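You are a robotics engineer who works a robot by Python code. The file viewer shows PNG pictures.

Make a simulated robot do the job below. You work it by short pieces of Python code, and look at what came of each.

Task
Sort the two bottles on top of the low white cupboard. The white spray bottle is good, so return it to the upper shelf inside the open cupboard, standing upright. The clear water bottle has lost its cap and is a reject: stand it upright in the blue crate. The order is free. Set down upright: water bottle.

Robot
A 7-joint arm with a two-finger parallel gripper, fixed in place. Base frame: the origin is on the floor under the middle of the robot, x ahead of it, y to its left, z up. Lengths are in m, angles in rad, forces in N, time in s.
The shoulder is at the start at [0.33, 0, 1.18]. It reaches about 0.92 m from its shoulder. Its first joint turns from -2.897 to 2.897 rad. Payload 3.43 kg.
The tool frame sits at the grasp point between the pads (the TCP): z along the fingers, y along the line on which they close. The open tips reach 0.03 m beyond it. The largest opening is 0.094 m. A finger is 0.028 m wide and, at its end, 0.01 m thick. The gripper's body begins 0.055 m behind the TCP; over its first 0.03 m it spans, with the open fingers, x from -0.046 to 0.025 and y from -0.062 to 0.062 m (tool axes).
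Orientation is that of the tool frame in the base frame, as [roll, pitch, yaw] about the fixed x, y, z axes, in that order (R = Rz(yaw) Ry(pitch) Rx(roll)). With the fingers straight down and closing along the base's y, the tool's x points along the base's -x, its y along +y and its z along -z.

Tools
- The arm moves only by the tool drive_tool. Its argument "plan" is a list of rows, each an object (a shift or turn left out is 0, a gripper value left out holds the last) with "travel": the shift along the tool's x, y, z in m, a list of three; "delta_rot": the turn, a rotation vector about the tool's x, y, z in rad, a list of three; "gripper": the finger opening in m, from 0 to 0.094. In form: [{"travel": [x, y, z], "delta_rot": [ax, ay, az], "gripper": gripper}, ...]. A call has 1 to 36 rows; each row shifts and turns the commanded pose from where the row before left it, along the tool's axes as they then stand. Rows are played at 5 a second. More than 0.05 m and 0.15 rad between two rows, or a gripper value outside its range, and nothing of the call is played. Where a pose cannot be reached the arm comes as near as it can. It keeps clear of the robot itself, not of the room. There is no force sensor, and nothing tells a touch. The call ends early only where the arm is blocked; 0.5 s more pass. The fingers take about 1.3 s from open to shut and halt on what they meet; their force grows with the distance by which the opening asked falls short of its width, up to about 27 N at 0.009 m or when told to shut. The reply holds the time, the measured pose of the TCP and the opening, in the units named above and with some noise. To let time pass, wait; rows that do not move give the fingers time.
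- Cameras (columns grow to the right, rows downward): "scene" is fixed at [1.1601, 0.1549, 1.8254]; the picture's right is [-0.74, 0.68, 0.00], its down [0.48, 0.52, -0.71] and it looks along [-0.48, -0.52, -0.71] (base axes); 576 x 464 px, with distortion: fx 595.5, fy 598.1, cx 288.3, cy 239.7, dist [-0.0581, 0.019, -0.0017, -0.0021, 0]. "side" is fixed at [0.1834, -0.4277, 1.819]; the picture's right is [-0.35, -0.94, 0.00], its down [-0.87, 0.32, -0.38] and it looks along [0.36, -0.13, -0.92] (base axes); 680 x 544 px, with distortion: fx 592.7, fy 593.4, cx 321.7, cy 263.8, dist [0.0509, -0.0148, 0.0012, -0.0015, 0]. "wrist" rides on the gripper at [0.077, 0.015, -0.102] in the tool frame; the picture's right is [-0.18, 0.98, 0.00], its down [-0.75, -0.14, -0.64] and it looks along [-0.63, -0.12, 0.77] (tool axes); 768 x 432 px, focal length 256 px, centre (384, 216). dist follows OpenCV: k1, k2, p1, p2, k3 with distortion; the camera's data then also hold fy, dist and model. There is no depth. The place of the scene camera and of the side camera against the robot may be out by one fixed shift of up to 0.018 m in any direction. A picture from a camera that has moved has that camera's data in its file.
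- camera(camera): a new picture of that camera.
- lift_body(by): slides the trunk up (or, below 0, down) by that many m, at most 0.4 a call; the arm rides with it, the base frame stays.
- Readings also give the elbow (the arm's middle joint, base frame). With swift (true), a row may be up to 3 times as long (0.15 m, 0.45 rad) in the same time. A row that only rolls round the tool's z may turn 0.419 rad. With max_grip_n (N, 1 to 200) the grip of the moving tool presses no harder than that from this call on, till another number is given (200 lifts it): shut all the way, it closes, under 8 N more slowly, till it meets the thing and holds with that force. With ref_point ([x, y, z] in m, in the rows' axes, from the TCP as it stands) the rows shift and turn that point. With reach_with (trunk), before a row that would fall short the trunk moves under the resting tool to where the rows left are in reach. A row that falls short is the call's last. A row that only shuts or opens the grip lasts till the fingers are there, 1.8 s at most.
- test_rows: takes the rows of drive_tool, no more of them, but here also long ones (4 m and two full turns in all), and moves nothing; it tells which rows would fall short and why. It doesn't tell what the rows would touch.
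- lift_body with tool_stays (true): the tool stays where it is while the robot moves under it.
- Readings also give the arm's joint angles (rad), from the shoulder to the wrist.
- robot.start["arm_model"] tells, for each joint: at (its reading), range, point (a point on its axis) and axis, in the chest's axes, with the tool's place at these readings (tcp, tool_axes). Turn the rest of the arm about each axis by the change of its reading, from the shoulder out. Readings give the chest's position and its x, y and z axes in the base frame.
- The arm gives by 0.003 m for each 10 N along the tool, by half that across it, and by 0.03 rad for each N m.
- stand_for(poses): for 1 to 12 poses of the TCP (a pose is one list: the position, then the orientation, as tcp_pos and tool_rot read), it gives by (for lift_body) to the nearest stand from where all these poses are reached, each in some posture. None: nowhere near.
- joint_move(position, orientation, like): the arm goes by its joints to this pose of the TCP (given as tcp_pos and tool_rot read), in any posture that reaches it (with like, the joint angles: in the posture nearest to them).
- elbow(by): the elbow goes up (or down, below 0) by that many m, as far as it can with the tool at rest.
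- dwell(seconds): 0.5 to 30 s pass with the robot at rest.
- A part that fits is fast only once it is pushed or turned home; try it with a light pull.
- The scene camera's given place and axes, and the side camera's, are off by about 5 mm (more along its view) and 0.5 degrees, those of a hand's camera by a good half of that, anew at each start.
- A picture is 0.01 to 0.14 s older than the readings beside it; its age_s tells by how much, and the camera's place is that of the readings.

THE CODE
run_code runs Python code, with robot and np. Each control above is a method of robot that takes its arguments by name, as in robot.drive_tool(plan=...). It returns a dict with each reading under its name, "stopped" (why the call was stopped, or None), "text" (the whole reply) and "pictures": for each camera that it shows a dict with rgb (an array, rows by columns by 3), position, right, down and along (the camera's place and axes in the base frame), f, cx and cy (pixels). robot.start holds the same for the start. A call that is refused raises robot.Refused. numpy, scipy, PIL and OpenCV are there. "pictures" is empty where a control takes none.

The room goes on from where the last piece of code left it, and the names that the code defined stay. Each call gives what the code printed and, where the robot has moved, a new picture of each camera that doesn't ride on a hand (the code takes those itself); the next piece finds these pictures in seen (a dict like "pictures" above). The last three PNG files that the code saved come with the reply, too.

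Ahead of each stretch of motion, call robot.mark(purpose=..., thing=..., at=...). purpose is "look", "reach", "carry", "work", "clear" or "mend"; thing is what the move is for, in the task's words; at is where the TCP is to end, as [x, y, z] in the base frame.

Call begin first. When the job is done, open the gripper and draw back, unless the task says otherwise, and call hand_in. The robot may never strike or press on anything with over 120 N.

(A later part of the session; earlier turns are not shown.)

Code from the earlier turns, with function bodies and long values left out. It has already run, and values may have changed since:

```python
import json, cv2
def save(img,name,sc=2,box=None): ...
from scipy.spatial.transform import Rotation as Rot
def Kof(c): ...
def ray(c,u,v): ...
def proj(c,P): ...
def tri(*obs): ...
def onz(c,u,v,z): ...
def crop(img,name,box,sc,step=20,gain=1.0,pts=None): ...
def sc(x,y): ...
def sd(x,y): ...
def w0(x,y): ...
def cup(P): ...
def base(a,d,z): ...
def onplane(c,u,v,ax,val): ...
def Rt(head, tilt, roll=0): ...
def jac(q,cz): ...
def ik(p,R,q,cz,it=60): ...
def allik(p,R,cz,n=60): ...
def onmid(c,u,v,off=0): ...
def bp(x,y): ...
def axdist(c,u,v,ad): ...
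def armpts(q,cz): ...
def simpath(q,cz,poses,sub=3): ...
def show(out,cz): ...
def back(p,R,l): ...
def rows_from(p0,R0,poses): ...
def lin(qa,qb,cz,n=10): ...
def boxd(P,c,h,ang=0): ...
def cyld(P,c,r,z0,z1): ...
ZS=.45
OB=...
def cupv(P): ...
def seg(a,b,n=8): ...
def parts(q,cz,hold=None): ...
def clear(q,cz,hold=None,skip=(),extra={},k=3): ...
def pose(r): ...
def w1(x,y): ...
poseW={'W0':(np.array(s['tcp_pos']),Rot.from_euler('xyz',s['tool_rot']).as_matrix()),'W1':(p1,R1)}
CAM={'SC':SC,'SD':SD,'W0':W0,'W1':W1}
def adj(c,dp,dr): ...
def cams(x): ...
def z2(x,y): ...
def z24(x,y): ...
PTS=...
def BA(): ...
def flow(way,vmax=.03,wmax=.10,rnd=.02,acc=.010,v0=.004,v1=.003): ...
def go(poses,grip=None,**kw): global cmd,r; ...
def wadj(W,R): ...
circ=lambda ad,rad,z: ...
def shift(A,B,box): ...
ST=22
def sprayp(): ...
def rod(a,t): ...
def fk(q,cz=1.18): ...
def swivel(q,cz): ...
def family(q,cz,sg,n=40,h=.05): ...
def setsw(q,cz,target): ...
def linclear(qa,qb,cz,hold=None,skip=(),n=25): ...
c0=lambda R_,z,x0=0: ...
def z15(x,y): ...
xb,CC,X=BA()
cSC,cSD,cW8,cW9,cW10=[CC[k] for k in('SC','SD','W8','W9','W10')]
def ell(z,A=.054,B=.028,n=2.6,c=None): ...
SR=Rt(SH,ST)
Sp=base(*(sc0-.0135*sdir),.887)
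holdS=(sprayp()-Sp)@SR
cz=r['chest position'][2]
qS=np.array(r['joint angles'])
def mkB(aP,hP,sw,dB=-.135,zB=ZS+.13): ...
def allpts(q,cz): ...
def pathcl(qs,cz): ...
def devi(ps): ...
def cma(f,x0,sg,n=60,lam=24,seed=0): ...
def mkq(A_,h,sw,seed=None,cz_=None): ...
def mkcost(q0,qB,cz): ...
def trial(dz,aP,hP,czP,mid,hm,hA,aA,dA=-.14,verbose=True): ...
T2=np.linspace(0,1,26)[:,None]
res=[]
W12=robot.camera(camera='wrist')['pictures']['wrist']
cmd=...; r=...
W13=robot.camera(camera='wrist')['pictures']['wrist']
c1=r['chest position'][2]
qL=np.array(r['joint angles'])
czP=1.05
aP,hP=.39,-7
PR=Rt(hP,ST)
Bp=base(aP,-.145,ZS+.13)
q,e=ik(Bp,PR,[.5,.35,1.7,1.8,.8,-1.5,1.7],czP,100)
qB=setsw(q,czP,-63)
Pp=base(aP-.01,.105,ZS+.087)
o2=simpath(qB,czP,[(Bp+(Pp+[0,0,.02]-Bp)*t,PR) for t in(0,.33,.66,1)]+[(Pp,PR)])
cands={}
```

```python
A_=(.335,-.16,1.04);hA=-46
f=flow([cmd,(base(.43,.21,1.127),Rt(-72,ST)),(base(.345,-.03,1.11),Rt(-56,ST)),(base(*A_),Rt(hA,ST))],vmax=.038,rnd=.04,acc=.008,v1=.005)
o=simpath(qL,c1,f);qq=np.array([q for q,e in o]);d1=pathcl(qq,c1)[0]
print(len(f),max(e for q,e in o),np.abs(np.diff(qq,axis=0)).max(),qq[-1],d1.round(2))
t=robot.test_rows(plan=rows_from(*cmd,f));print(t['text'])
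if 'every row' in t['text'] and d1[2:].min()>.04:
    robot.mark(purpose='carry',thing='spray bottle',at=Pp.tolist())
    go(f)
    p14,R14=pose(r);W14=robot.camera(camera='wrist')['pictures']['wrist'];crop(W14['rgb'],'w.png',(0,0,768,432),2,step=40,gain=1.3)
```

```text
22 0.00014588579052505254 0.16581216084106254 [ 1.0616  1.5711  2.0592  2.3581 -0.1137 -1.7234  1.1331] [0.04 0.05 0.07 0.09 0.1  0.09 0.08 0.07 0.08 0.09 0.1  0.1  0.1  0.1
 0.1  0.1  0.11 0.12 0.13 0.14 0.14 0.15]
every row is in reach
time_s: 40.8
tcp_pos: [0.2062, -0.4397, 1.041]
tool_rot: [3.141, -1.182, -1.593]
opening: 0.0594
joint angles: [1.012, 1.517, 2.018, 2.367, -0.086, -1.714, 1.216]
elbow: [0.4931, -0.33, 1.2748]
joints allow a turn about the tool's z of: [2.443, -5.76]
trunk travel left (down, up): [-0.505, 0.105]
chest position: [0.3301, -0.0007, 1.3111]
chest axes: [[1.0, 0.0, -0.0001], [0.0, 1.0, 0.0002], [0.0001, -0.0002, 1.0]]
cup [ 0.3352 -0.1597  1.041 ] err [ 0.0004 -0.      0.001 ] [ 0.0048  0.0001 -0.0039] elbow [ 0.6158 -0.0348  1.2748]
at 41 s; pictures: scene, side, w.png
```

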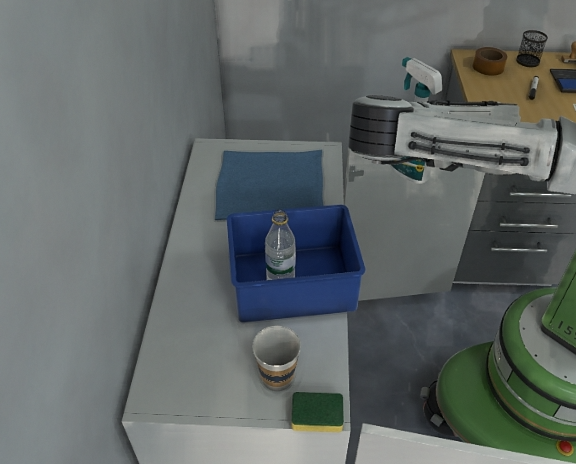

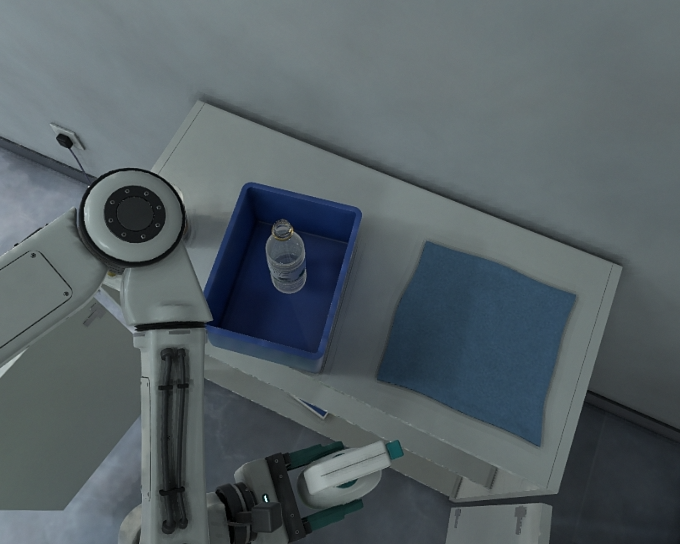

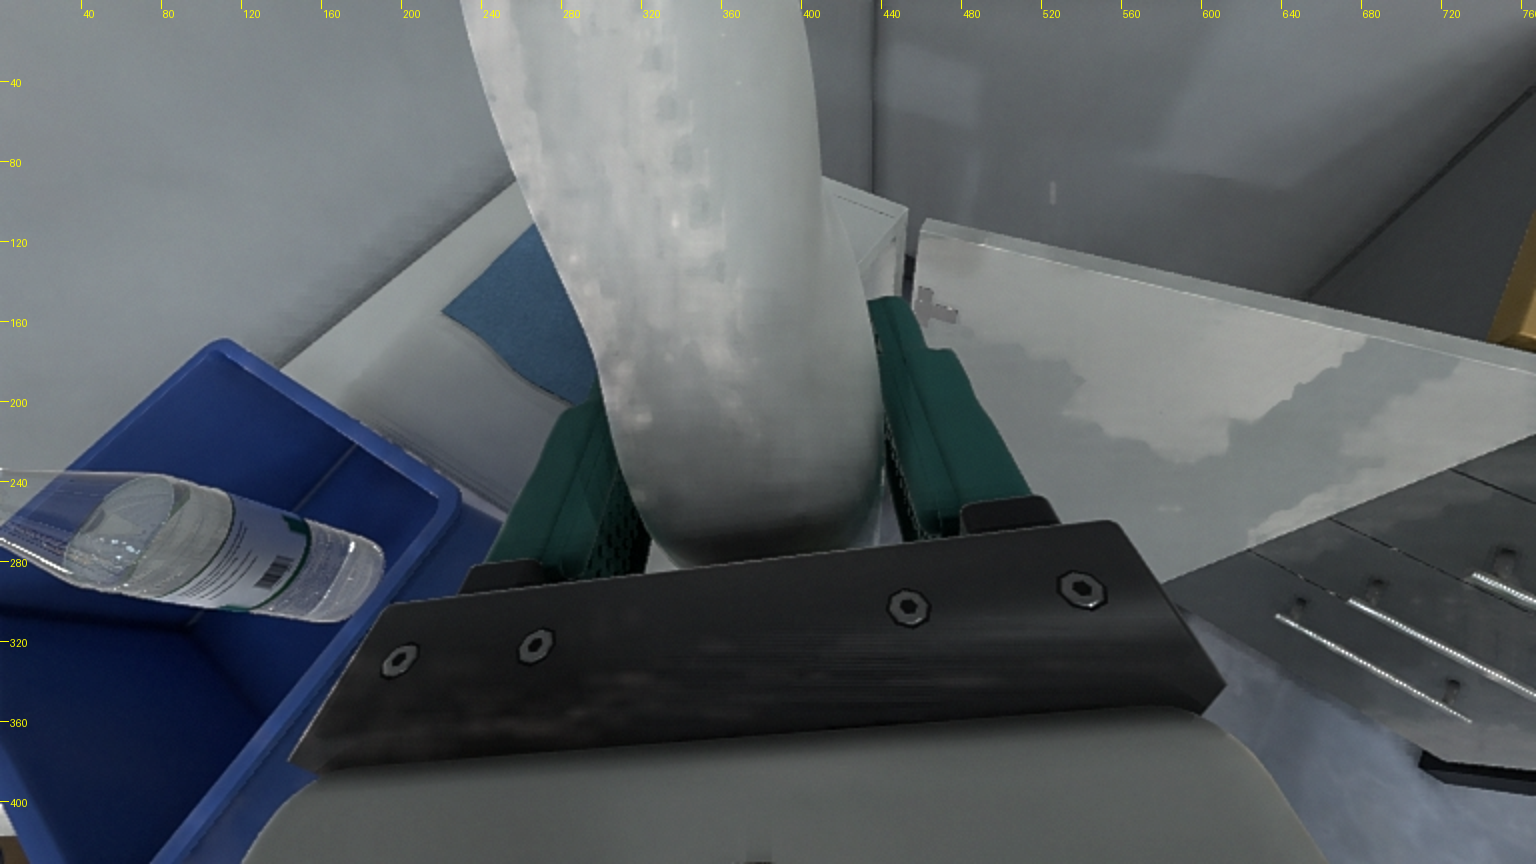

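```python
c1=r['chest position'][2];qA=np.array(r['joint angles']);czP=1.055
aP,hP=.375,-8;PR=Rt(hP,ST);Bp=base(aP,-.145,ZS+.125)
q,e=ik(Bp,PR,[.5,.35,1.7,1.8,.8,-1.5,1.7],czP,100);qB=setsw(q,czP,-62);print(qB,clear(qB,czP,hold=holdS))
d2,ps,tl=pathcl(qA+(qB-qA)*T2,c1);print(d2.round(3),np.degrees(tl.max()),devi(ps))
d3=min(clear(qB,c,hold=holdS,k=1)[0] for c in np.linspace(c1,czP,10));print(d3)
B1=Bp+[0,0,c1-czP]
if d2.min()>.04 and d3[0]>.045:
    robot.mark(purpose='carry',thing='spray bottle',at=base(aP-.01,.105,ZS+.087).tolist())
    r=robot.joint_move(position=B1.tolist(),orientation=Rot.from_matrix(PR).as_euler('xyz').tolist(),like=qB.tolist());print(r['text'])
    p15,R15=pose(r);W15=robot.camera(camera='wrist')['pictures']['wrist'];crop(W15['rgb'],'w15.png',(0,0,768,432),2,step=40,gain=1.3)
    qn=np.array(r['joint angles']);cn=r['chest position'][2]
    d3=min(clear(qn,c,hold=holdS,k=1)[0] for c in np.linspace(cn,cn-(c1-czP),10));print(d3,swivel(qn,cn))
```

```text
[ 0.4639  0.3354  1.9768  1.8562  0.8808 -1.6329  1.6984] [(0.067, 'wrist', 'body'), (0.068, 'held', 'top'), (0.089, 'held', 'shelf')]
[0.148 0.145 0.142 0.136 0.129 0.123 0.117 0.111 0.106 0.097 0.088 0.079
 0.071 0.063 0.057 0.052 0.049 0.047 0.048 0.049 0.051 0.054 0.056 0.06
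 0.064 0.069] 5.65659714029277 0.034483664839320846
(0.064, 'held', 'top')
time_s: 44.1
tcp_pos: [0.2452, -0.4221, 0.832]
tool_rot: [3.138, -1.185, -0.925]
opening: 0.0594
joint angles: [0.482, 0.351, 1.974, 1.866, 0.867, -1.649, 1.693]
elbow: [0.4147, -0.0827, 0.9584]
trunk travel left (down, up): [-0.505, 0.105]
chest position: [0.3303, -0.0004, 1.3098]
chest axes: [[1.0, 0.0, -0.0002], [0.0, 1.0, 0.0001], [0.0002, -0.0001, 1.0]]
(0.065, 'held', 'top') -61.1898920805868
at 44 s; pictures: scene, side, w15.png
```

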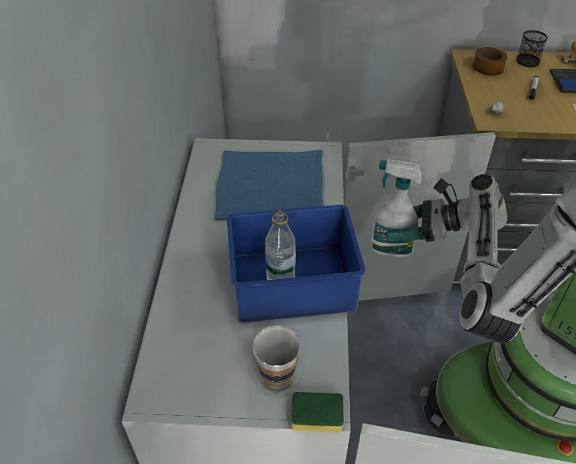

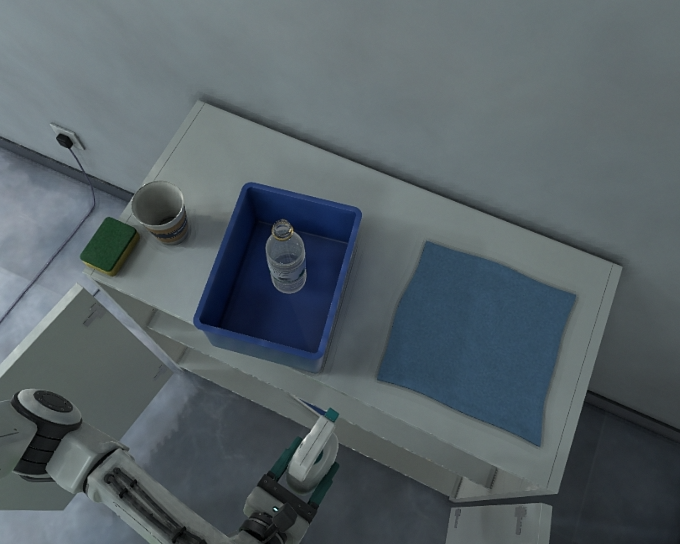

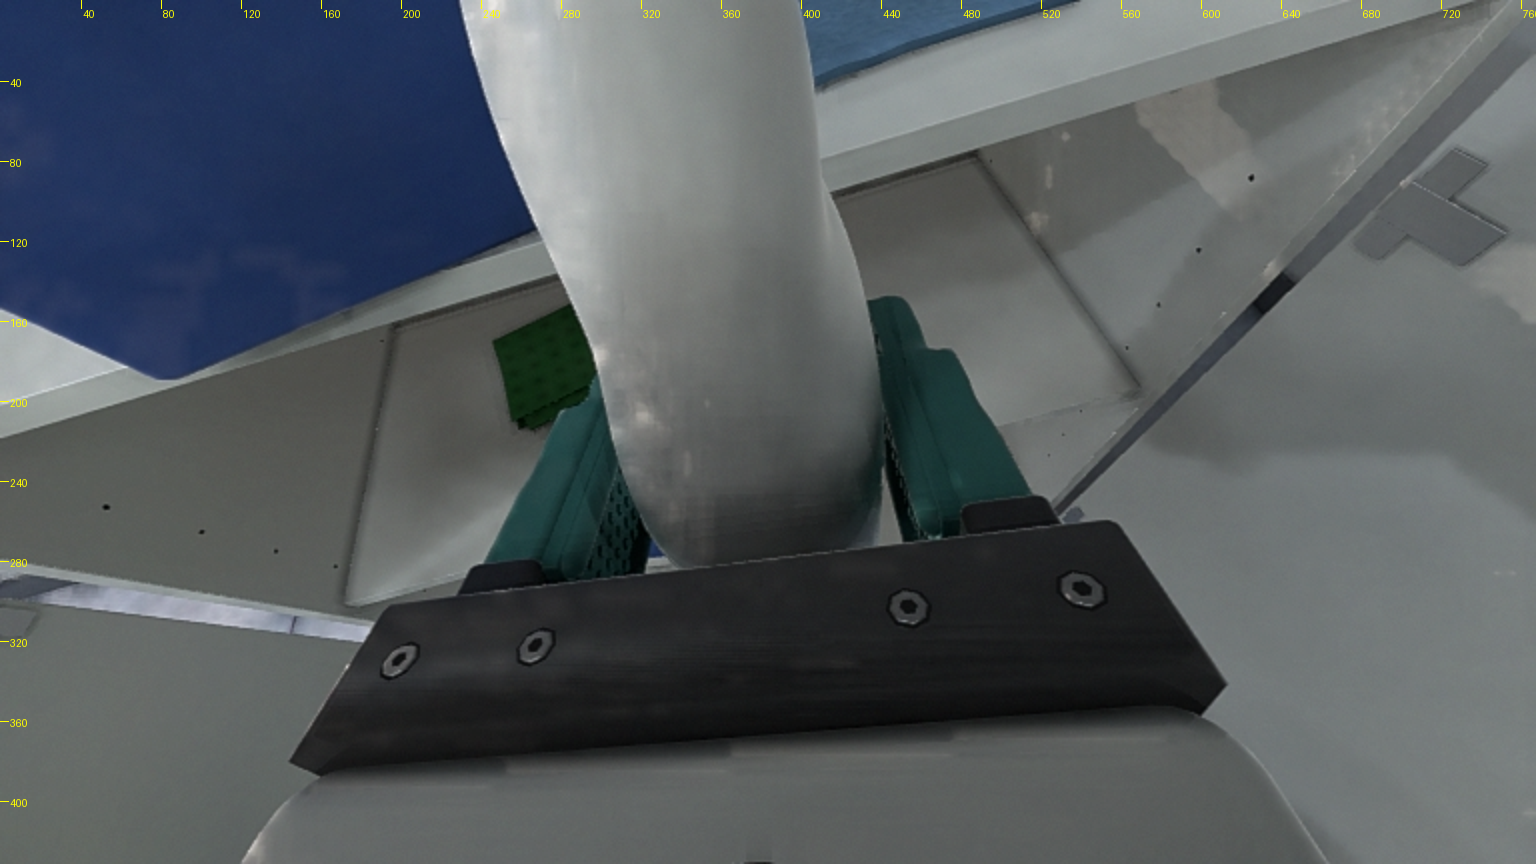

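```python
cW15=wadj(W15,R15);cW0=CC['W0']
def w15(x,y): return (cW15,x/2-.5,y/2-.5)
P,e=tri(w15(346,604),(cW0,460.5,169.5),(cSD,147.5,326.7));print('shelf FL',cup(P),e)
P,e=tri(w15(1141,393),(cSD,490,489));print('shelf FR',cup(P),e)
print(onplane(*w15(346,604),0,.882),onplane(*w15(1141,393),0,.020),onplane(*w15(977,155),0,.020),onplane(*w15(394,328),0,.882))
for xy in[(493,341),(517,428),(562,412),(571,306),(597,372)]: print('cloth',cup(onz(*w15(*xy),.46)))
for xy in[(830,300),(870,300),(885,440),(620,480),(645,540)]: print('vis',cup(onz(*w15(*xy),.45)))
print('under',onplane(*w15(835,190),1,-.007),onplane(*w15(1200,83),1,-.007),onplane(*w15(200,378),1,-.007),'top',onplane(*w15(825,159),1,-.007))
for uv in[(240,79),(300,117),(330,137)]: print('W0 sees shelf to',cup(onz(cW0,*uv,.45)))
crop(W15['rgb'],'a.png',(400,0,768,280),4,gain=1.6)
crop(W15['rgb'],'b.png',(100,100,360,330),5,gain=1.8)
```

```text
shelf FL [0.8728 0.0011 0.4537] [0.0007, 0.0013, 0.0009]
shelf FR [0.0172 0.0062 0.4418] [0.0011, 0.0011]
[0.882  0.0044 0.4457] [0.02   0.0033 0.4465] [0.02   0.4104 0.4504] [0.882  0.3963 0.4552]
cloth [0.7222 0.3109 0.46  ]
cloth [0.6828 0.1604 0.46  ]
cloth [0.6263 0.1654 0.46  ]
cloth [0.6118 0.334  0.46  ]
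cloth [0.5804 0.2102 0.46  ]
vis [0.2806 0.2291 0.45  ]
vis [0.2351 0.2119 0.45  ]
vis [0.2776 0.0248 0.45  ]
vis [0.5653 0.0613 0.45  ]
vis [ 0.5435 -0.0142  0.45  ]
under [ 0.3222 -0.007   0.7836] [ 0.1585 -0.007   0.784 ] [ 0.6355 -0.007   0.7817] top [ 0.3257 -0.007   0.7996]
W0 sees shelf to [0.1658 0.1466 0.45  ]
W0 sees shelf to [0.3435 0.1496 0.45  ]
W0 sees shelf to [0.4469 0.1542 0.45  ]
at 44 s; pictures: a.png, b.png
```

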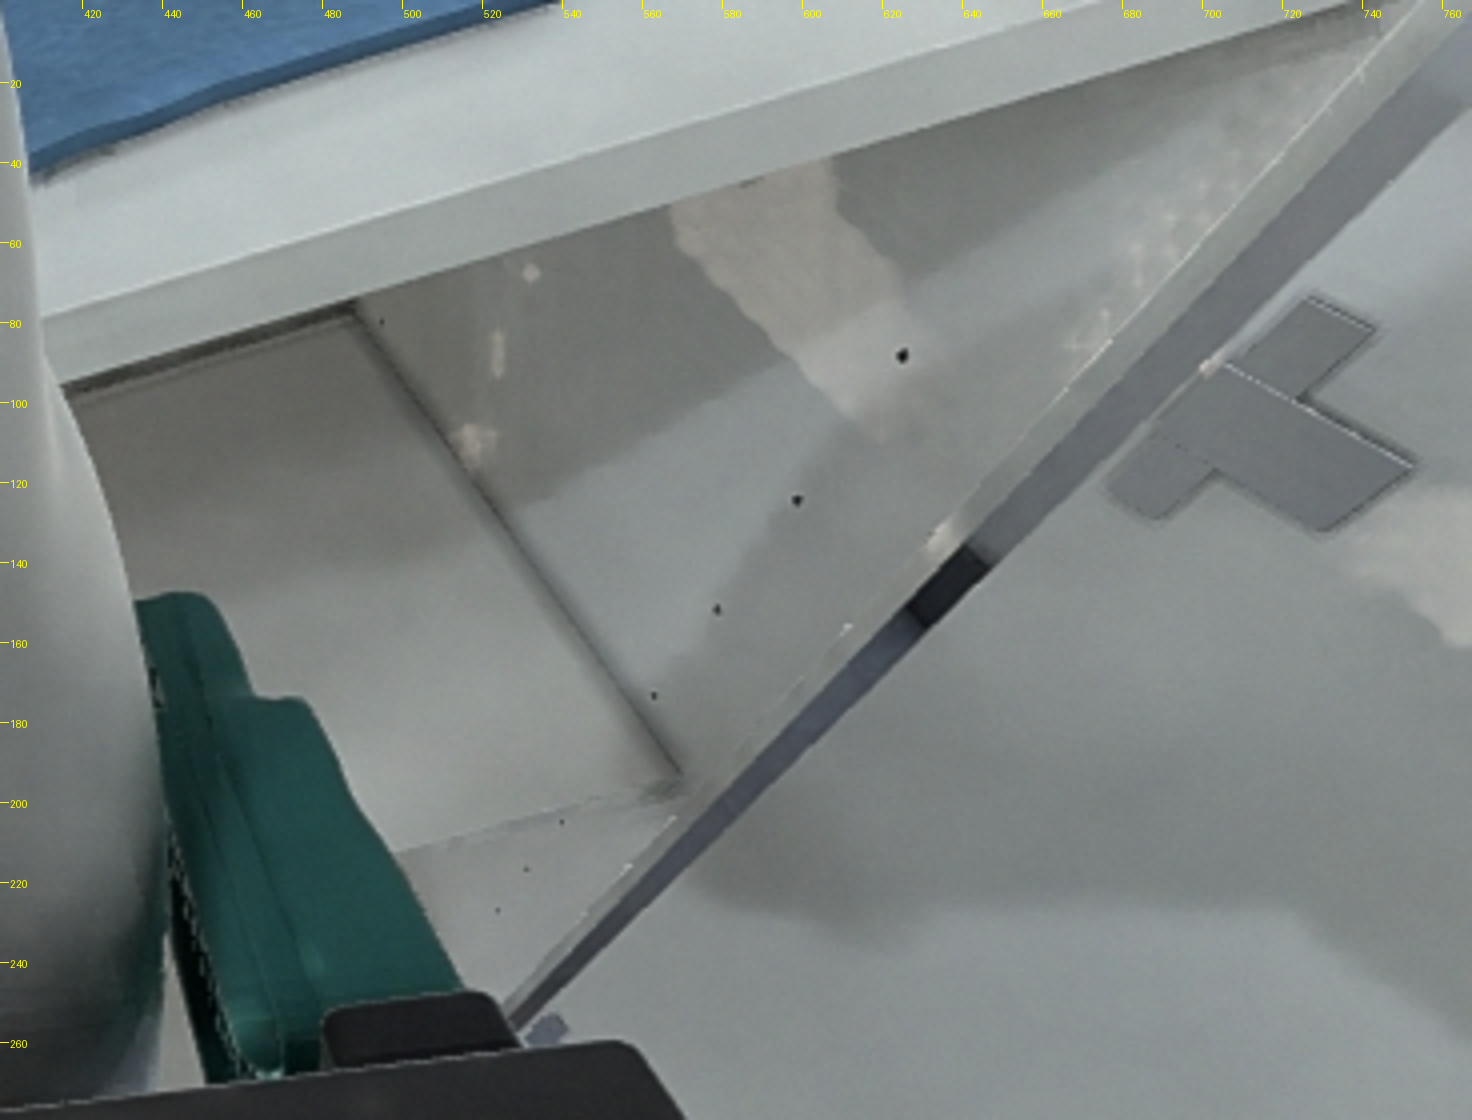

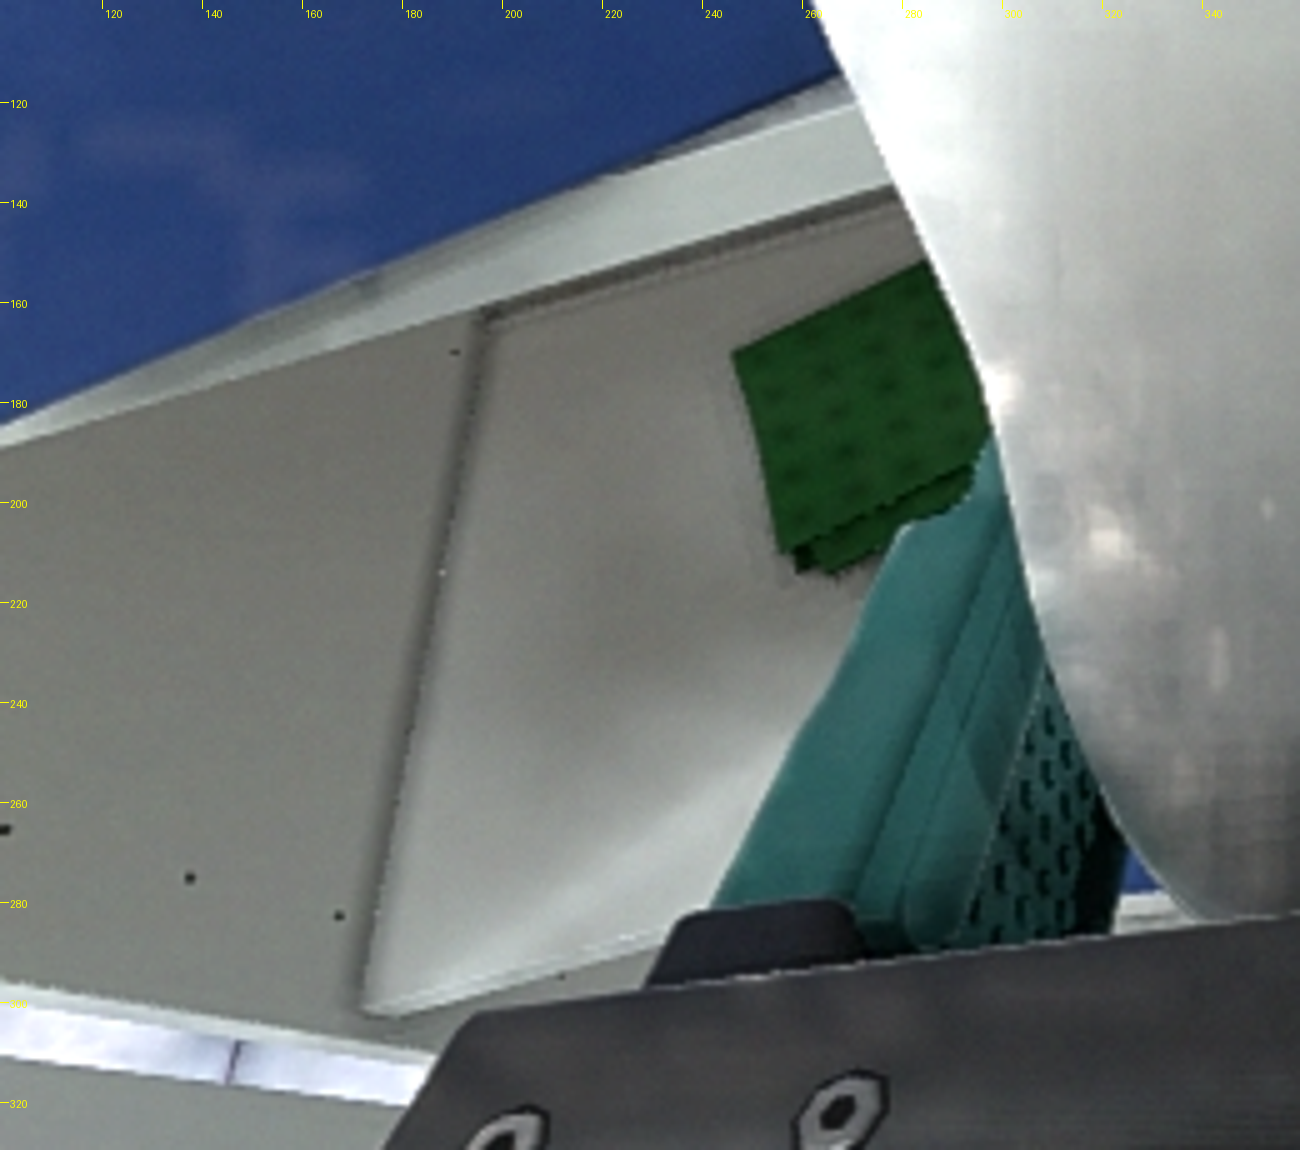

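```python
dzz=-(c1-czP)-.004
r=robot.lift_body(by=dzz);print(r['text']);cmd=(B1+[0,0,dzz],PR)
p16,R16=pose(r);print(cup(p16),p16-cmd[0]);W16=robot.camera(camera='wrist')['pictures']['wrist'];crop(W16['rgb'],'w16.png',(0,0,768,432),2,step=40,gain=1.3)
```

```text
time_s: 47.7
tcp_pos: [0.2446, -0.4212, 0.5718]
tool_rot: [3.136, -1.185, -0.924]
opening: 0.0594
joint angles: [0.483, 0.349, 1.97, 1.861, 0.867, -1.646, 1.691]
elbow: [0.4136, -0.0818, 0.6969]
trunk travel left (down, up): [-0.245, 0.365]
chest position: [0.3301, 0.0, 1.0514]
chest axes: [[1.0, 0.0, -0.0001], [0.0, 1.0, 0.0002], [0.0001, -0.0002, 1.0]]
[ 0.3755 -0.1457  0.5718] [-0.0002  0.0008  0.0008]
at 48 s; pictures: scene, side, w16.png
```

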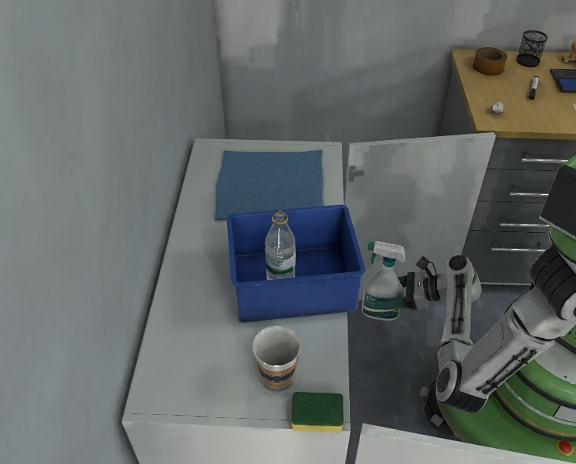

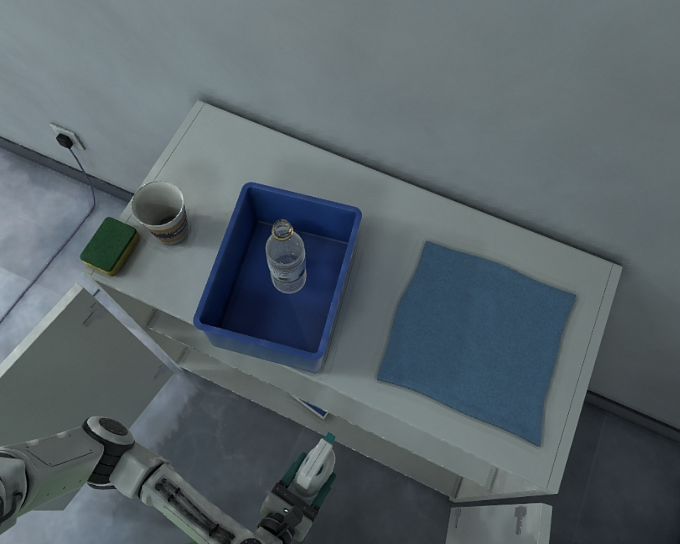

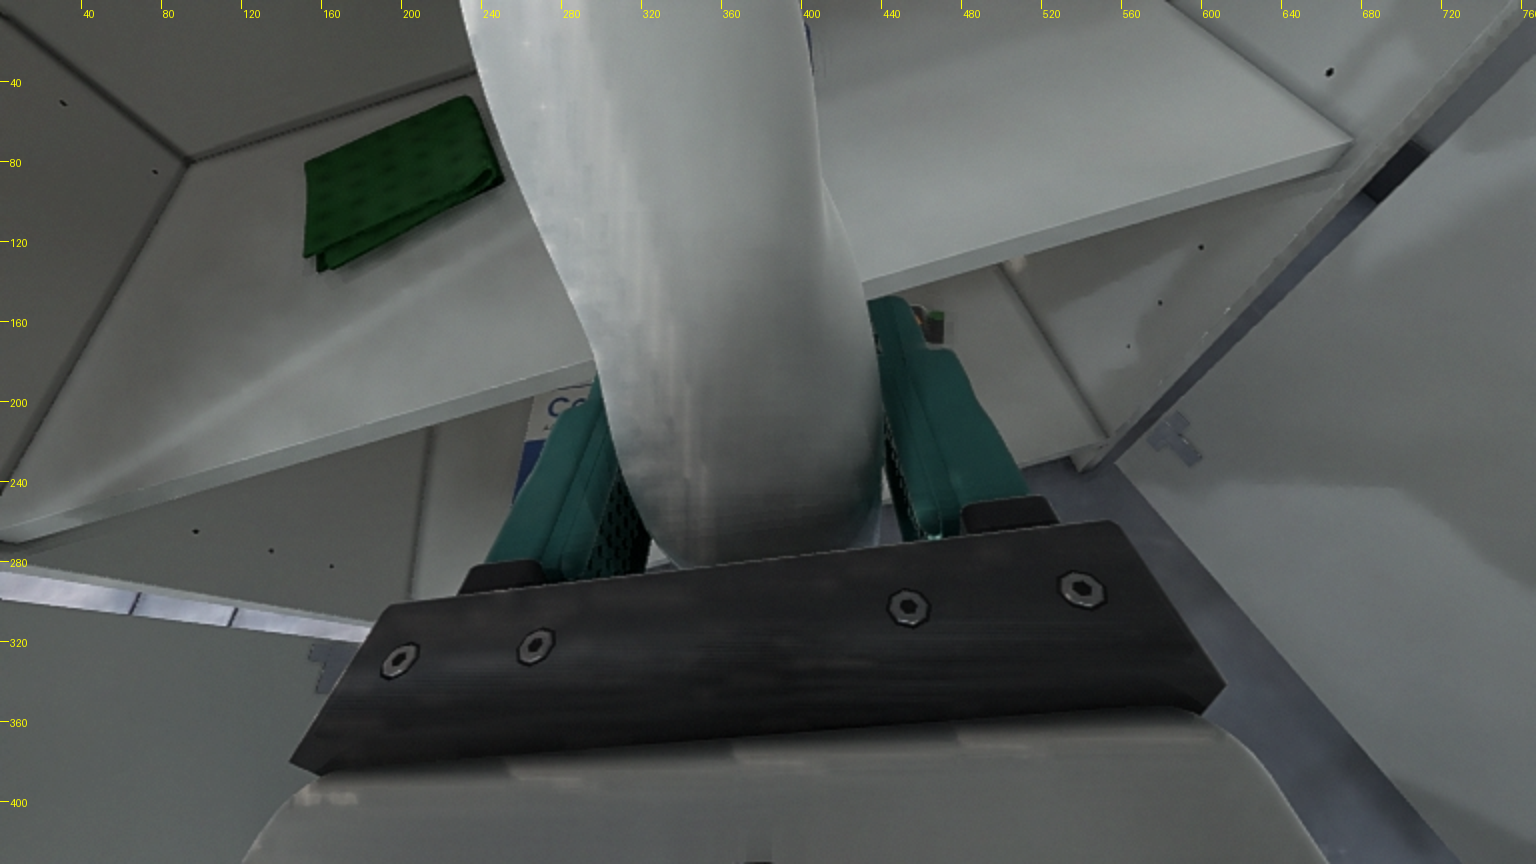

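```python
poseW.update({'W15':(p15,R15),'W16':(p16,R16)});CAM.update({'W15':W15,'W16':W16})
def dark(img,u,v,rad=3):
    g=cv2.cvtColor(img,cv2.COLOR_RGB2GRAY).astype(float);u0,v0=int(round(u)),int(round(v));w=g[v0-rad:v0+rad+1,u0-rad:u0+rad+1];w=np.clip(np.median(w)-w-4,0,None);yy,xx=np.mgrid[-rad:rad+1,-rad:rad+1];return (u0+(w*xx).sum()/w.sum(),v0+(w*yy).sum()/w.sum())
PTS['shFR']={'W15':(570.5,194.5),'W16':z2(1354,141),'SD':(490,489)}
PTS['shFL']={'W15':(172.3,301),'W0':(460.5,169.5),'SD':(147.5,326.7)}
PTS['shBL']={'W15':(196.5,163),'W16':z2(188,162)}
PTS['pinR']={'W15':dark(W15['rgb'],563,173.3),'W16':dark(W16['rgb'],664.5,35.5)}
PTS['pinR2']={'W15':dark(W15['rgb'],540,205),'W16':dark(W16['rgb'],600,123)}
PTS['pinLb']={'W15':dark(W15['rgb'],190.6,170),'W16':dark(W16['rgb'],77,85.5)}
PTS['gc1']={'W15':(246,170),'W16':z2(305,162)}
PTS['gc2']={'W15':(255.3,209.5),'W16':z2(304,256)}
xb,CC,X=BA();cW16=CC['W16'];cW15=CC['W15']
def w16(x,y): return (cW16,x/2-.5,y/2-.5)
for xy in[(806,22),(812,50),(813,75),(820,170),(860,280),(503,182),(470,96),(520,190),(590,345)]:print(xy,cup(onz(*w16(*xy),.45)))
print('cam',cup(cW16['position']))
crop(W16['rgb'],'a.png',(370,0,470,70),12,step=10,gain=1.6)
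crop(W16['rgb'],'b.png',(420,0,768,180),4,gain=1.6)
crop(W16['rgb'],'c.png',(0,120,330,300),4,gain=1.8)
```

```text
rms 0.5621448192206174 max 3.655282273244448
[-0.009   0.0088  0.0003 -0.0017  0.0005  0.0006 -0.0007 -0.0034  0.0019
  0.0005  0.0005 -0.0005 -0.0046 -0.0043  0.0036 -0.0011  0.0013  0.0073
 -0.0041  0.0044 -0.0026 -0.0014]
backR [0.003  0.4238 0.8012]
frontR [ 0.0013 -0.0059  0.8003]
backL [0.902  0.4205 0.799 ]
frontL [ 0.8996 -0.0082  0.7984]
cloth1 [0.0653 0.3295 0.8063]
cloth2 [0.0483 0.0499 0.8053]
cloth3 [0.3486 0.3173 0.8048]
cloth4 [0.3304 0.0375 0.8011]
wtop [0.8004 0.2745 1.0122]
ring [0.8007 0.2747 0.9982]
labTL [0.6174 0.3186 0.8865]
labBL [0.6168 0.3182 0.8179]
cupc [0.7932 0.1338 0.9103]
seamF [0.5417 0.3621 1.0707]
seamR [0.6039 0.343  1.0682]
doorLb [ 0.9358 -0.4582  0.1291]
labTR [0.531  0.345  0.8862]
lab2T [0.629  0.3522 0.8983]
wtop2 [0.5495 0.1392 1.0158]
shFR [0.0194 0.0065 0.4473]
shFL [0.8726 0.0016 0.4555]
shBL [0.8902 0.4074 0.4475]
pinR [0.0226 0.0431 0.4675]
pinR2 [0.0172 0.0469 0.3349]
pinLb [0.8759 0.353  0.4686]
gc1 [0.724  0.3096 0.4593]
gc2 [0.6923 0.1742 0.4581]
(806, 22) [0.2642 0.3069 0.45  ]
(812, 50) [0.2708 0.2606 0.45  ]
(813, 75) [0.2792 0.2248 0.45  ]
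(820, 170) [0.3038 0.1108 0.45  ]
(860, 280) [0.3078 0.0052 0.45  ]
(503, 182) [0.5384 0.2063 0.45  ]
(470, 96) [0.5785 0.3581 0.45  ]
(520, 190) [0.5236 0.1892 0.45  ]
(590, 345) [0.4734 0.0139 0.45  ]
cam [ 0.3697 -0.2053  0.6782]
at 48 s; pictures: a.png, b.png, c.png
```

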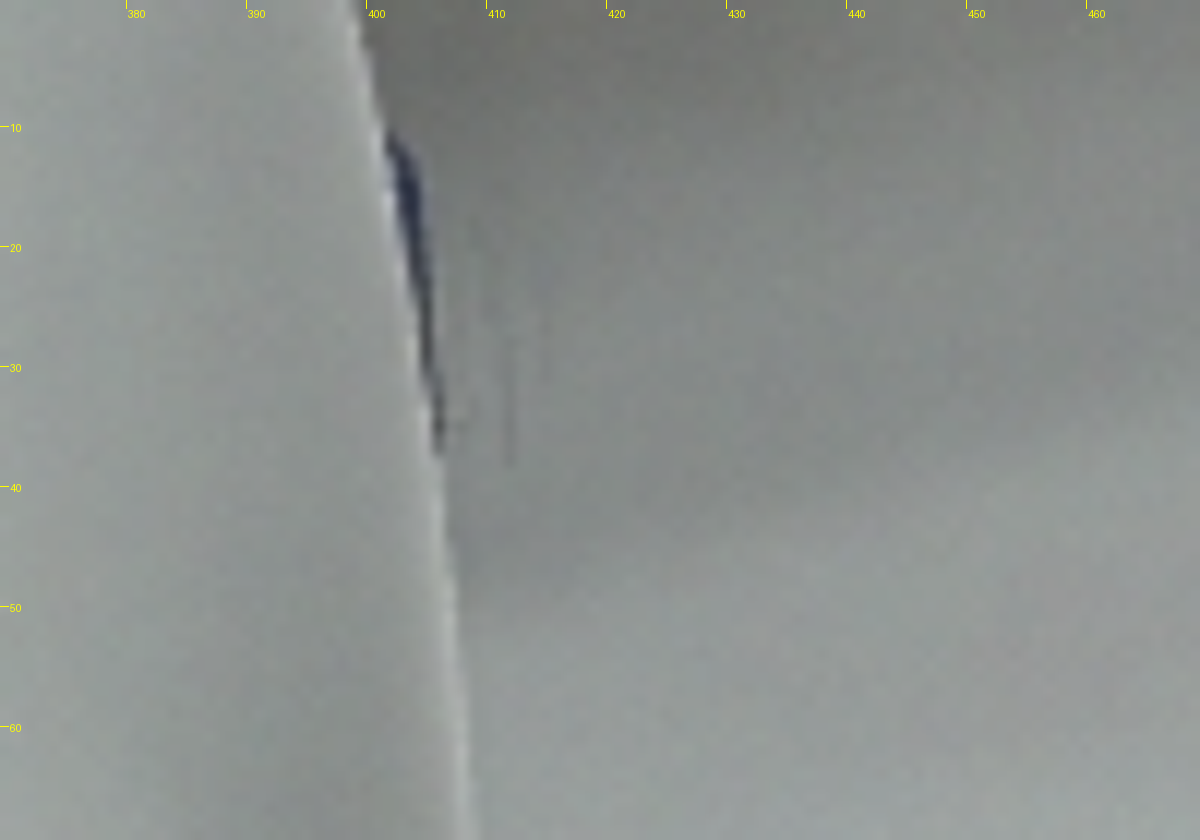

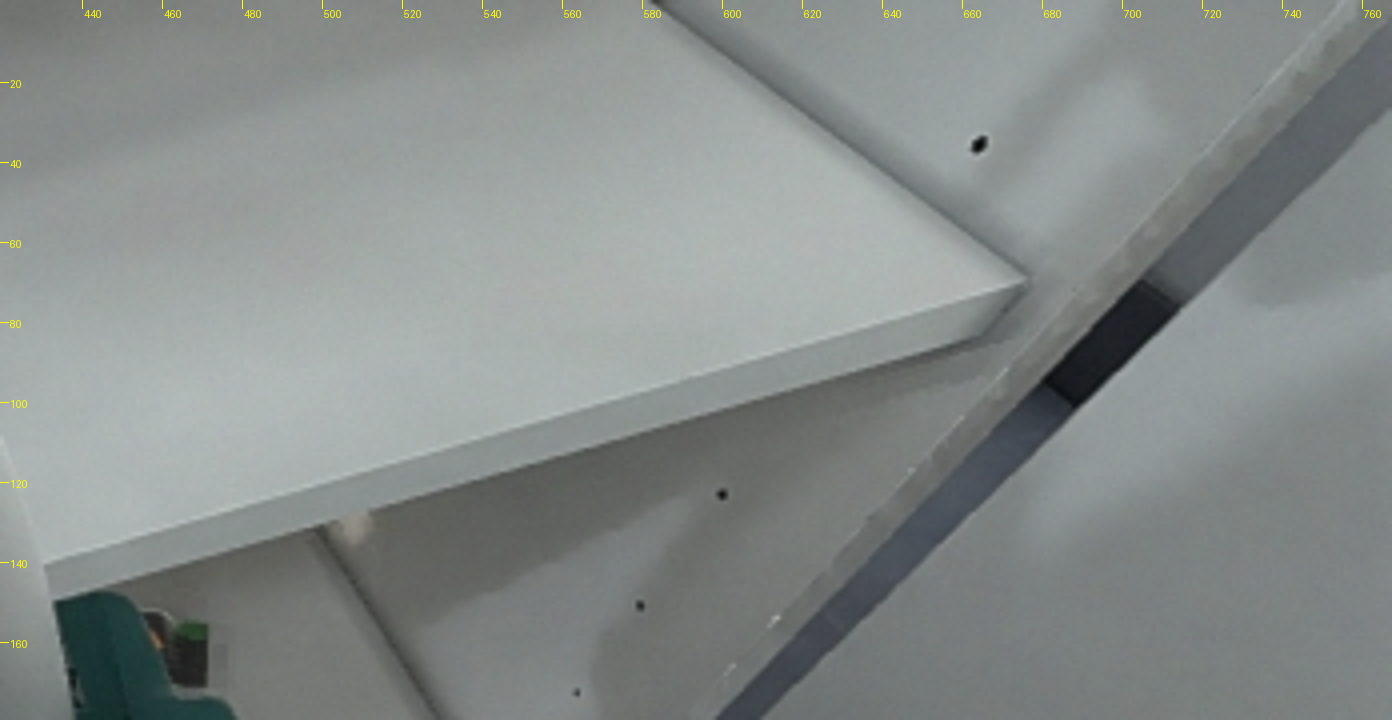

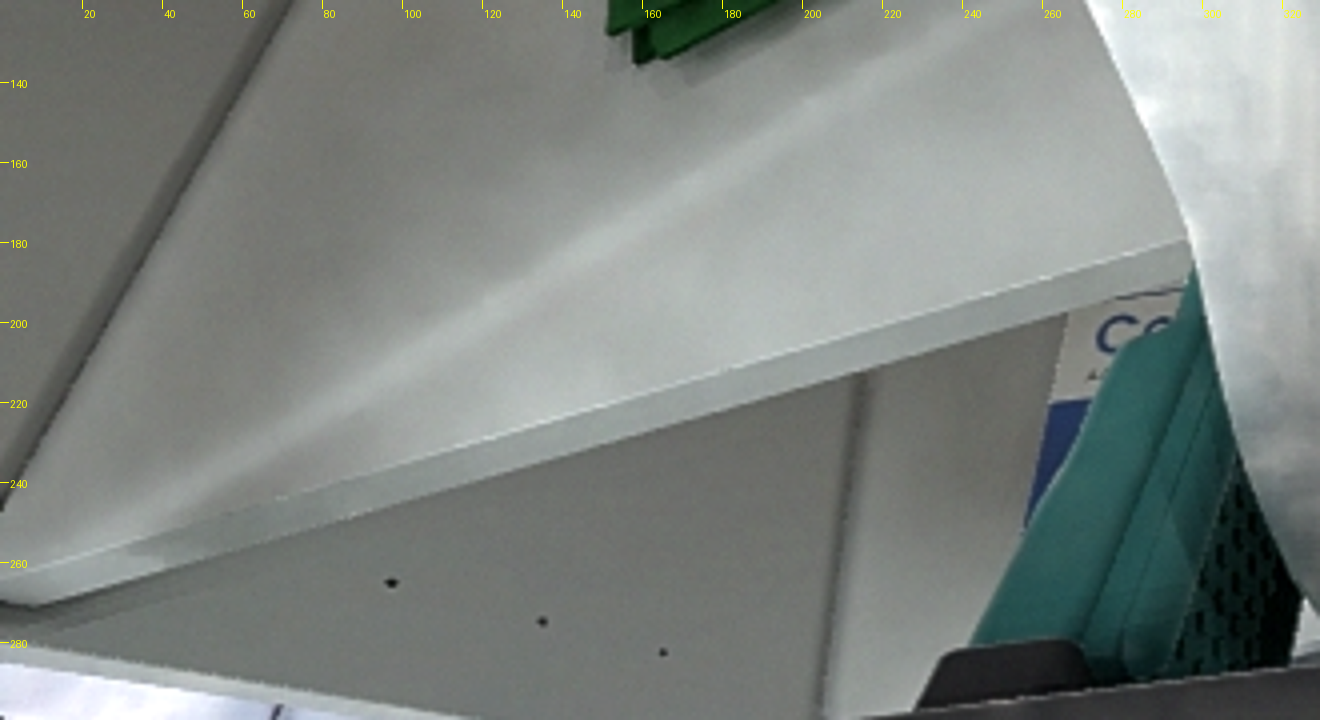

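```python
ZS=.448;cz=r['chest position'][2];qn=np.array(r['joint angles'])
OB['blue']=lambda P:boxd(P,[.39,.28,.48],[.12,.125,.035])
PR2=Rt(-22,ST);zc=ZS+.0865;Pp=base(.25,.103,zc)
ins=flow([cmd,(base(.315,-.03,zc+.030),Rt(-16,ST)),(Pp+[0,0,.028],PR2),(Pp+[0,0,.004],PR2)],vmax=.028,rnd=.01,acc=.007,v1=.002)
o=simpath(qn,cz,ins)
print(len(ins),max(e for q,e in o),o[-1][0],swivel(o[-1][0],cz))
for (q,e),(p,R) in zip(o,ins): print(cup(p),clear(q,cz,hold=holdS,k=3))
print(robot.test_rows(plan=rows_from(*cmd,ins+[(Pp-[0,0,.008],PR2)]))['text'])
```

```text
16 0.00014395317777246092 [ 1.1669  0.723   1.2135  0.9602  0.5771 -0.8714  1.5721] -27.40211051395539
[ 0.3718 -0.1389  0.5707] [(0.064, 'held', 'top'), (0.072, 'wrist', 'body'), (0.082, 'held', 'shelf')]
[ 0.3657 -0.1272  0.57  ] [(0.054, 'held', 'top'), (0.072, 'held', 'shelf'), (0.083, 'wrist', 'body')]
[ 0.3568 -0.11    0.569 ] [(0.042, 'held', 'top'), (0.057, 'held', 'shelf'), (0.097, 'held', 'crate')]
[ 0.3451 -0.0877  0.5678] [(0.031, 'held', 'top'), (0.04, 'held', 'shelf'), (0.104, 'held', 'crate')]
[ 0.3329 -0.0642  0.5664] [(0.031, 'held', 'shelf'), (0.032, 'held', 'top'), (0.099, 'fing', 'shelf')]
[ 0.3206 -0.0408  0.5651] [(0.03, 'held', 'shelf'), (0.033, 'held', 'top'), (0.093, 'fing', 'shelf')]
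[ 0.3087 -0.0172  0.5643] [(0.029, 'held', 'shelf'), (0.034, 'held', 'top'), (0.092, 'fing', 'shelf')]
[0.2971 0.0066 0.5639] [(0.029, 'held', 'shelf'), (0.034, 'held', 'top'), (0.083, 'held', 'blue')]
[0.2855 0.0304 0.5636] [(0.029, 'held', 'shelf'), (0.034, 'held', 'top'), (0.06, 'held', 'blue')]
[0.2741 0.0537 0.5632] [(0.028, 'held', 'shelf'), (0.035, 'held', 'top'), (0.039, 'held', 'blue')]
[0.2642 0.0739 0.5629] [(0.023, 'held', 'blue'), (0.028, 'held', 'shelf'), (0.035, 'held', 'top')]
[0.2561 0.0904 0.5623] [(0.018, 'held', 'blue'), (0.027, 'held', 'shelf'), (0.031, 'elbow', 'crate')]
[0.2515 0.1    0.5578] [(0.012, 'held', 'blue'), (0.022, 'fing', 'blue'), (0.023, 'held', 'shelf')]
[0.2502 0.1026 0.5493] [(0.012, 'held', 'blue'), (0.014, 'fing', 'blue'), (0.014, 'held', 'shelf')]
[0.25   0.1029 0.5422] [(0.007, 'held', 'shelf'), (0.01, 'fing', 'blue'), (0.012, 'held', 'blue')]
[0.25   0.103  0.5385] [(0.004, 'held', 'shelf'), (0.009, 'fing', 'blue'), (0.012, 'held', 'blue')]
every row is in reach
at 48 s; pictures: scene, side
```

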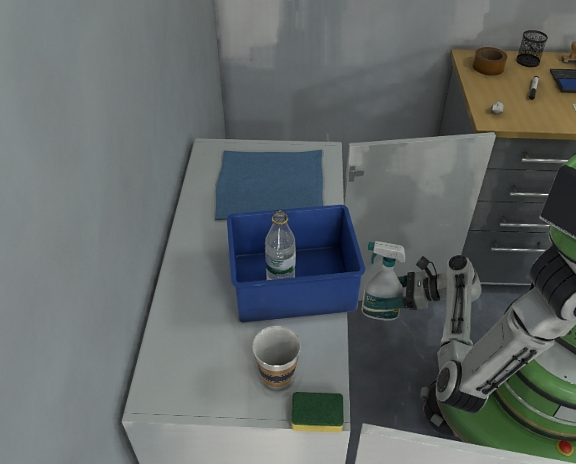

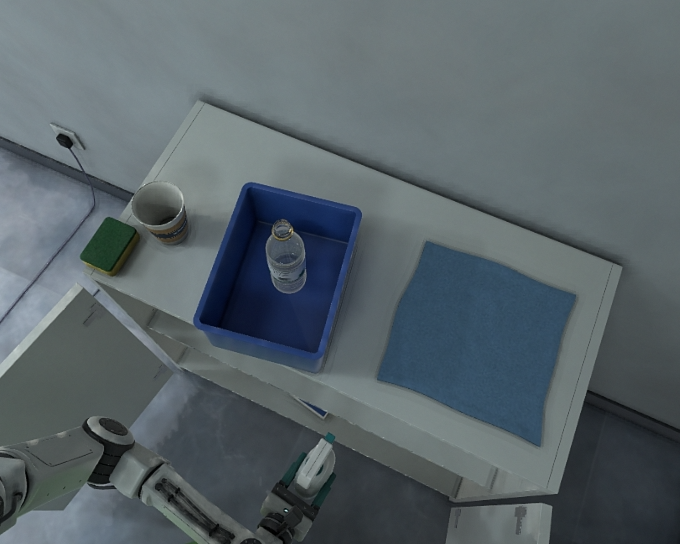

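```python
for aT,dT,hT in[(.25,.103,-22),(.25,.095,-32),(.26,.09,-25),(.28,.09,-20),(.30,.09,-15),(.30,.09,-25),(.34,.09,-12),(.37,.09,-8),(.25,.09,-40),(.42,.09,-8)]:
    R_=Rt(hT,ST);P_=base(aT,dT,zc)
    f=flow([cmd,(P_+[0,0,.028],R_),(P_,R_)],vmax=.028,rnd=.01);o=simpath(qn,cz,f)
    print(aT,dT,hT,np.round(o[-1][0],2),round(swivel(o[-1][0],cz)),np.round(armpts(o[-1][0],cz)['elbow'],3),clear(o[-1][0],cz,k=3,skip=['blue','shelf']),min(clear(q,cz,k=1,skip=['blue','shelf'])[0] for q,e in o))
```

```text
0.25 0.103 -22 [ 1.18  0.72  1.2   0.94  0.59 -0.86  1.56] -27 [ 0.603 -0.162  0.782] [(0.037, 'elbow', 'crate'), (0.057, 'fore', 'top'), (0.06, 'wrist', 'top')] (0.03, 'elbow', 'crate')
0.25 0.095 -32 [ 1.04  0.72  1.34  1.05  0.54 -0.72  1.63] -25 [ 0.636 -0.149  0.778] [(0.024, 'elbow', 'crate'), (0.05, 'fore', 'crate'), (0.051, 'fore', 'top')] (0.021, 'elbow', 'crate')
0.26 0.09 -25 [ 1.07  0.69  1.29  1.07  0.58 -0.86  1.61] -30 [ 0.632 -0.16   0.771] [(0.034, 'elbow', 'crate'), (0.063, 'elbow', 'top'), (0.063, 'fore', 'top')] (0.031, 'elbow', 'crate')
0.28 0.09 -20 [ 1.04  0.66  1.28  1.12  0.6  -0.94  1.61] -33 [ 0.64  -0.165  0.764] [(0.041, 'elbow', 'crate'), (0.066, 'wrist', 'top'), (0.068, 'elbow', 'top')] (0.04, 'elbow', 'crate')
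0.3 0.09 -15 [ 1.01  0.63  1.27  1.15  0.62 -1.03  1.6 ] -35 [ 0.648 -0.171  0.758] [(0.048, 'elbow', 'crate'), (0.068, 'wrist', 'top'), (0.072, 'fore', 'top')] (0.048, 'elbow', 'crate')
0.3 0.09 -25 [ 0.87  0.65  1.42  1.23  0.56 -0.87  1.65] -31 [ 0.678 -0.158  0.76 ] [(0.047, 'elbow', 'crate'), (0.061, 'elbow', 'top'), (0.063, 'fore', 'crate')] (0.044, 'wrist', 'top')
0.34 0.09 -12 [ 0.85  0.58  1.37  1.28  0.63 -1.08  1.62] -38 [ 0.683 -0.175  0.747] [(0.068, 'elbow', 'crate'), (0.069, 'wrist', 'top'), (0.073, 'fore', 'top')] (0.052, 'wrist', 'top')
0.37 0.09 -8 [ 0.76  0.56  1.42  1.34  0.65 -1.14  1.62] -40 [ 0.702 -0.182  0.74 ] [(0.07, 'wrist', 'top'), (0.074, 'fore', 'top'), (0.085, 'elbow', 'crate')] (0.053, 'wrist', 'top')
0.25 0.09 -40 [ 0.95  0.75  1.45  1.09  0.5  -0.59  1.66] -21 [ 0.655 -0.137  0.783] [(0.017, 'elbow', 'crate'), (0.035, 'fore', 'crate'), (0.04, 'fore', 'top')] (0.015, 'elbow', 'crate')
0.42 0.09 -8 [ 0.51  0.58  1.64  1.48  0.62 -1.15  1.62] -36 [ 0.752 -0.181  0.739] [(0.07, 'wrist', 'top'), (0.074, 'fore', 'top'), (0.075, 'elbow', 'doorL')] (0.053, 'wrist', 'top')
at 48 s; pictures: none, as the robot has not moved
```

```python
PR2=Rt(-17,ST);Pp=base(.282,.092,zc)
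ins=flow([cmd,(base(.335,-.045,zc+.030),Rt(-12,ST)),(Pp+[0,0,.026],PR2),(Pp+[0,0,.004],PR2)],vmax=.026,rnd=.01,acc=.007,v1=.002)
o=simpath(qn,cz,ins);print(len(ins),o[-1],min(clear(q,cz,hold=holdS,k=1,skip=['blue',('held','shelf')]) for q,e in o))
robot.mark(purpose='carry',thing='spray bottle',at=Pp.tolist())
go(ins)
print(clear(np.array(r['joint angles']),r['chest position'][2],k=3,skip=['blue']))
p17,R17=pose(r);W17=robot.camera(camera='wrist')['pictures']['wrist'];crop(W17['rgb'],'w17.png',(0,0,768,432),2,step=40,gain=1.3)
```

```text
15 (array([ 1.0643,  0.6556,  1.2487,  1.1068,  0.6011, -0.9953,  1.5988]), np.float64(2.3211149382177782e-05)) [(0.031, 'held', 'top')]
time_s: 51.2
tcp_pos: [0.346, -0.6562, 0.5393]
tool_rot: [-3.136, -1.182, -1.085]
opening: 0.0594
joint angles: [1.065, 0.656, 1.244, 1.11, 0.593, -0.997, 1.609]
elbow: [0.4123, -0.2239, 0.7643]
joints allow a turn about the tool's z of: [2.269, -5.061]
trunk travel left (down, up): [-0.245, 0.365]
chest position: [0.3302, -0.0002, 1.0514]
chest axes: [[1.0, 0.0, -0.0002], [0.0, 1.0, 0.0003], [0.0002, -0.0003, 1.0]]
cup [0.2813 0.0923 0.5393] err [-0.0002 -0.0007  0.0008] [0.0052 0.0004 0.0037] elbow [ 0.6335 -0.167   0.7643]
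[(0.041, 'elbow', 'crate'), (0.061, 'wrist', 'top'), (0.065, 'fore', 'top')]
at 51 s; pictures: scene, side, w17.png
```

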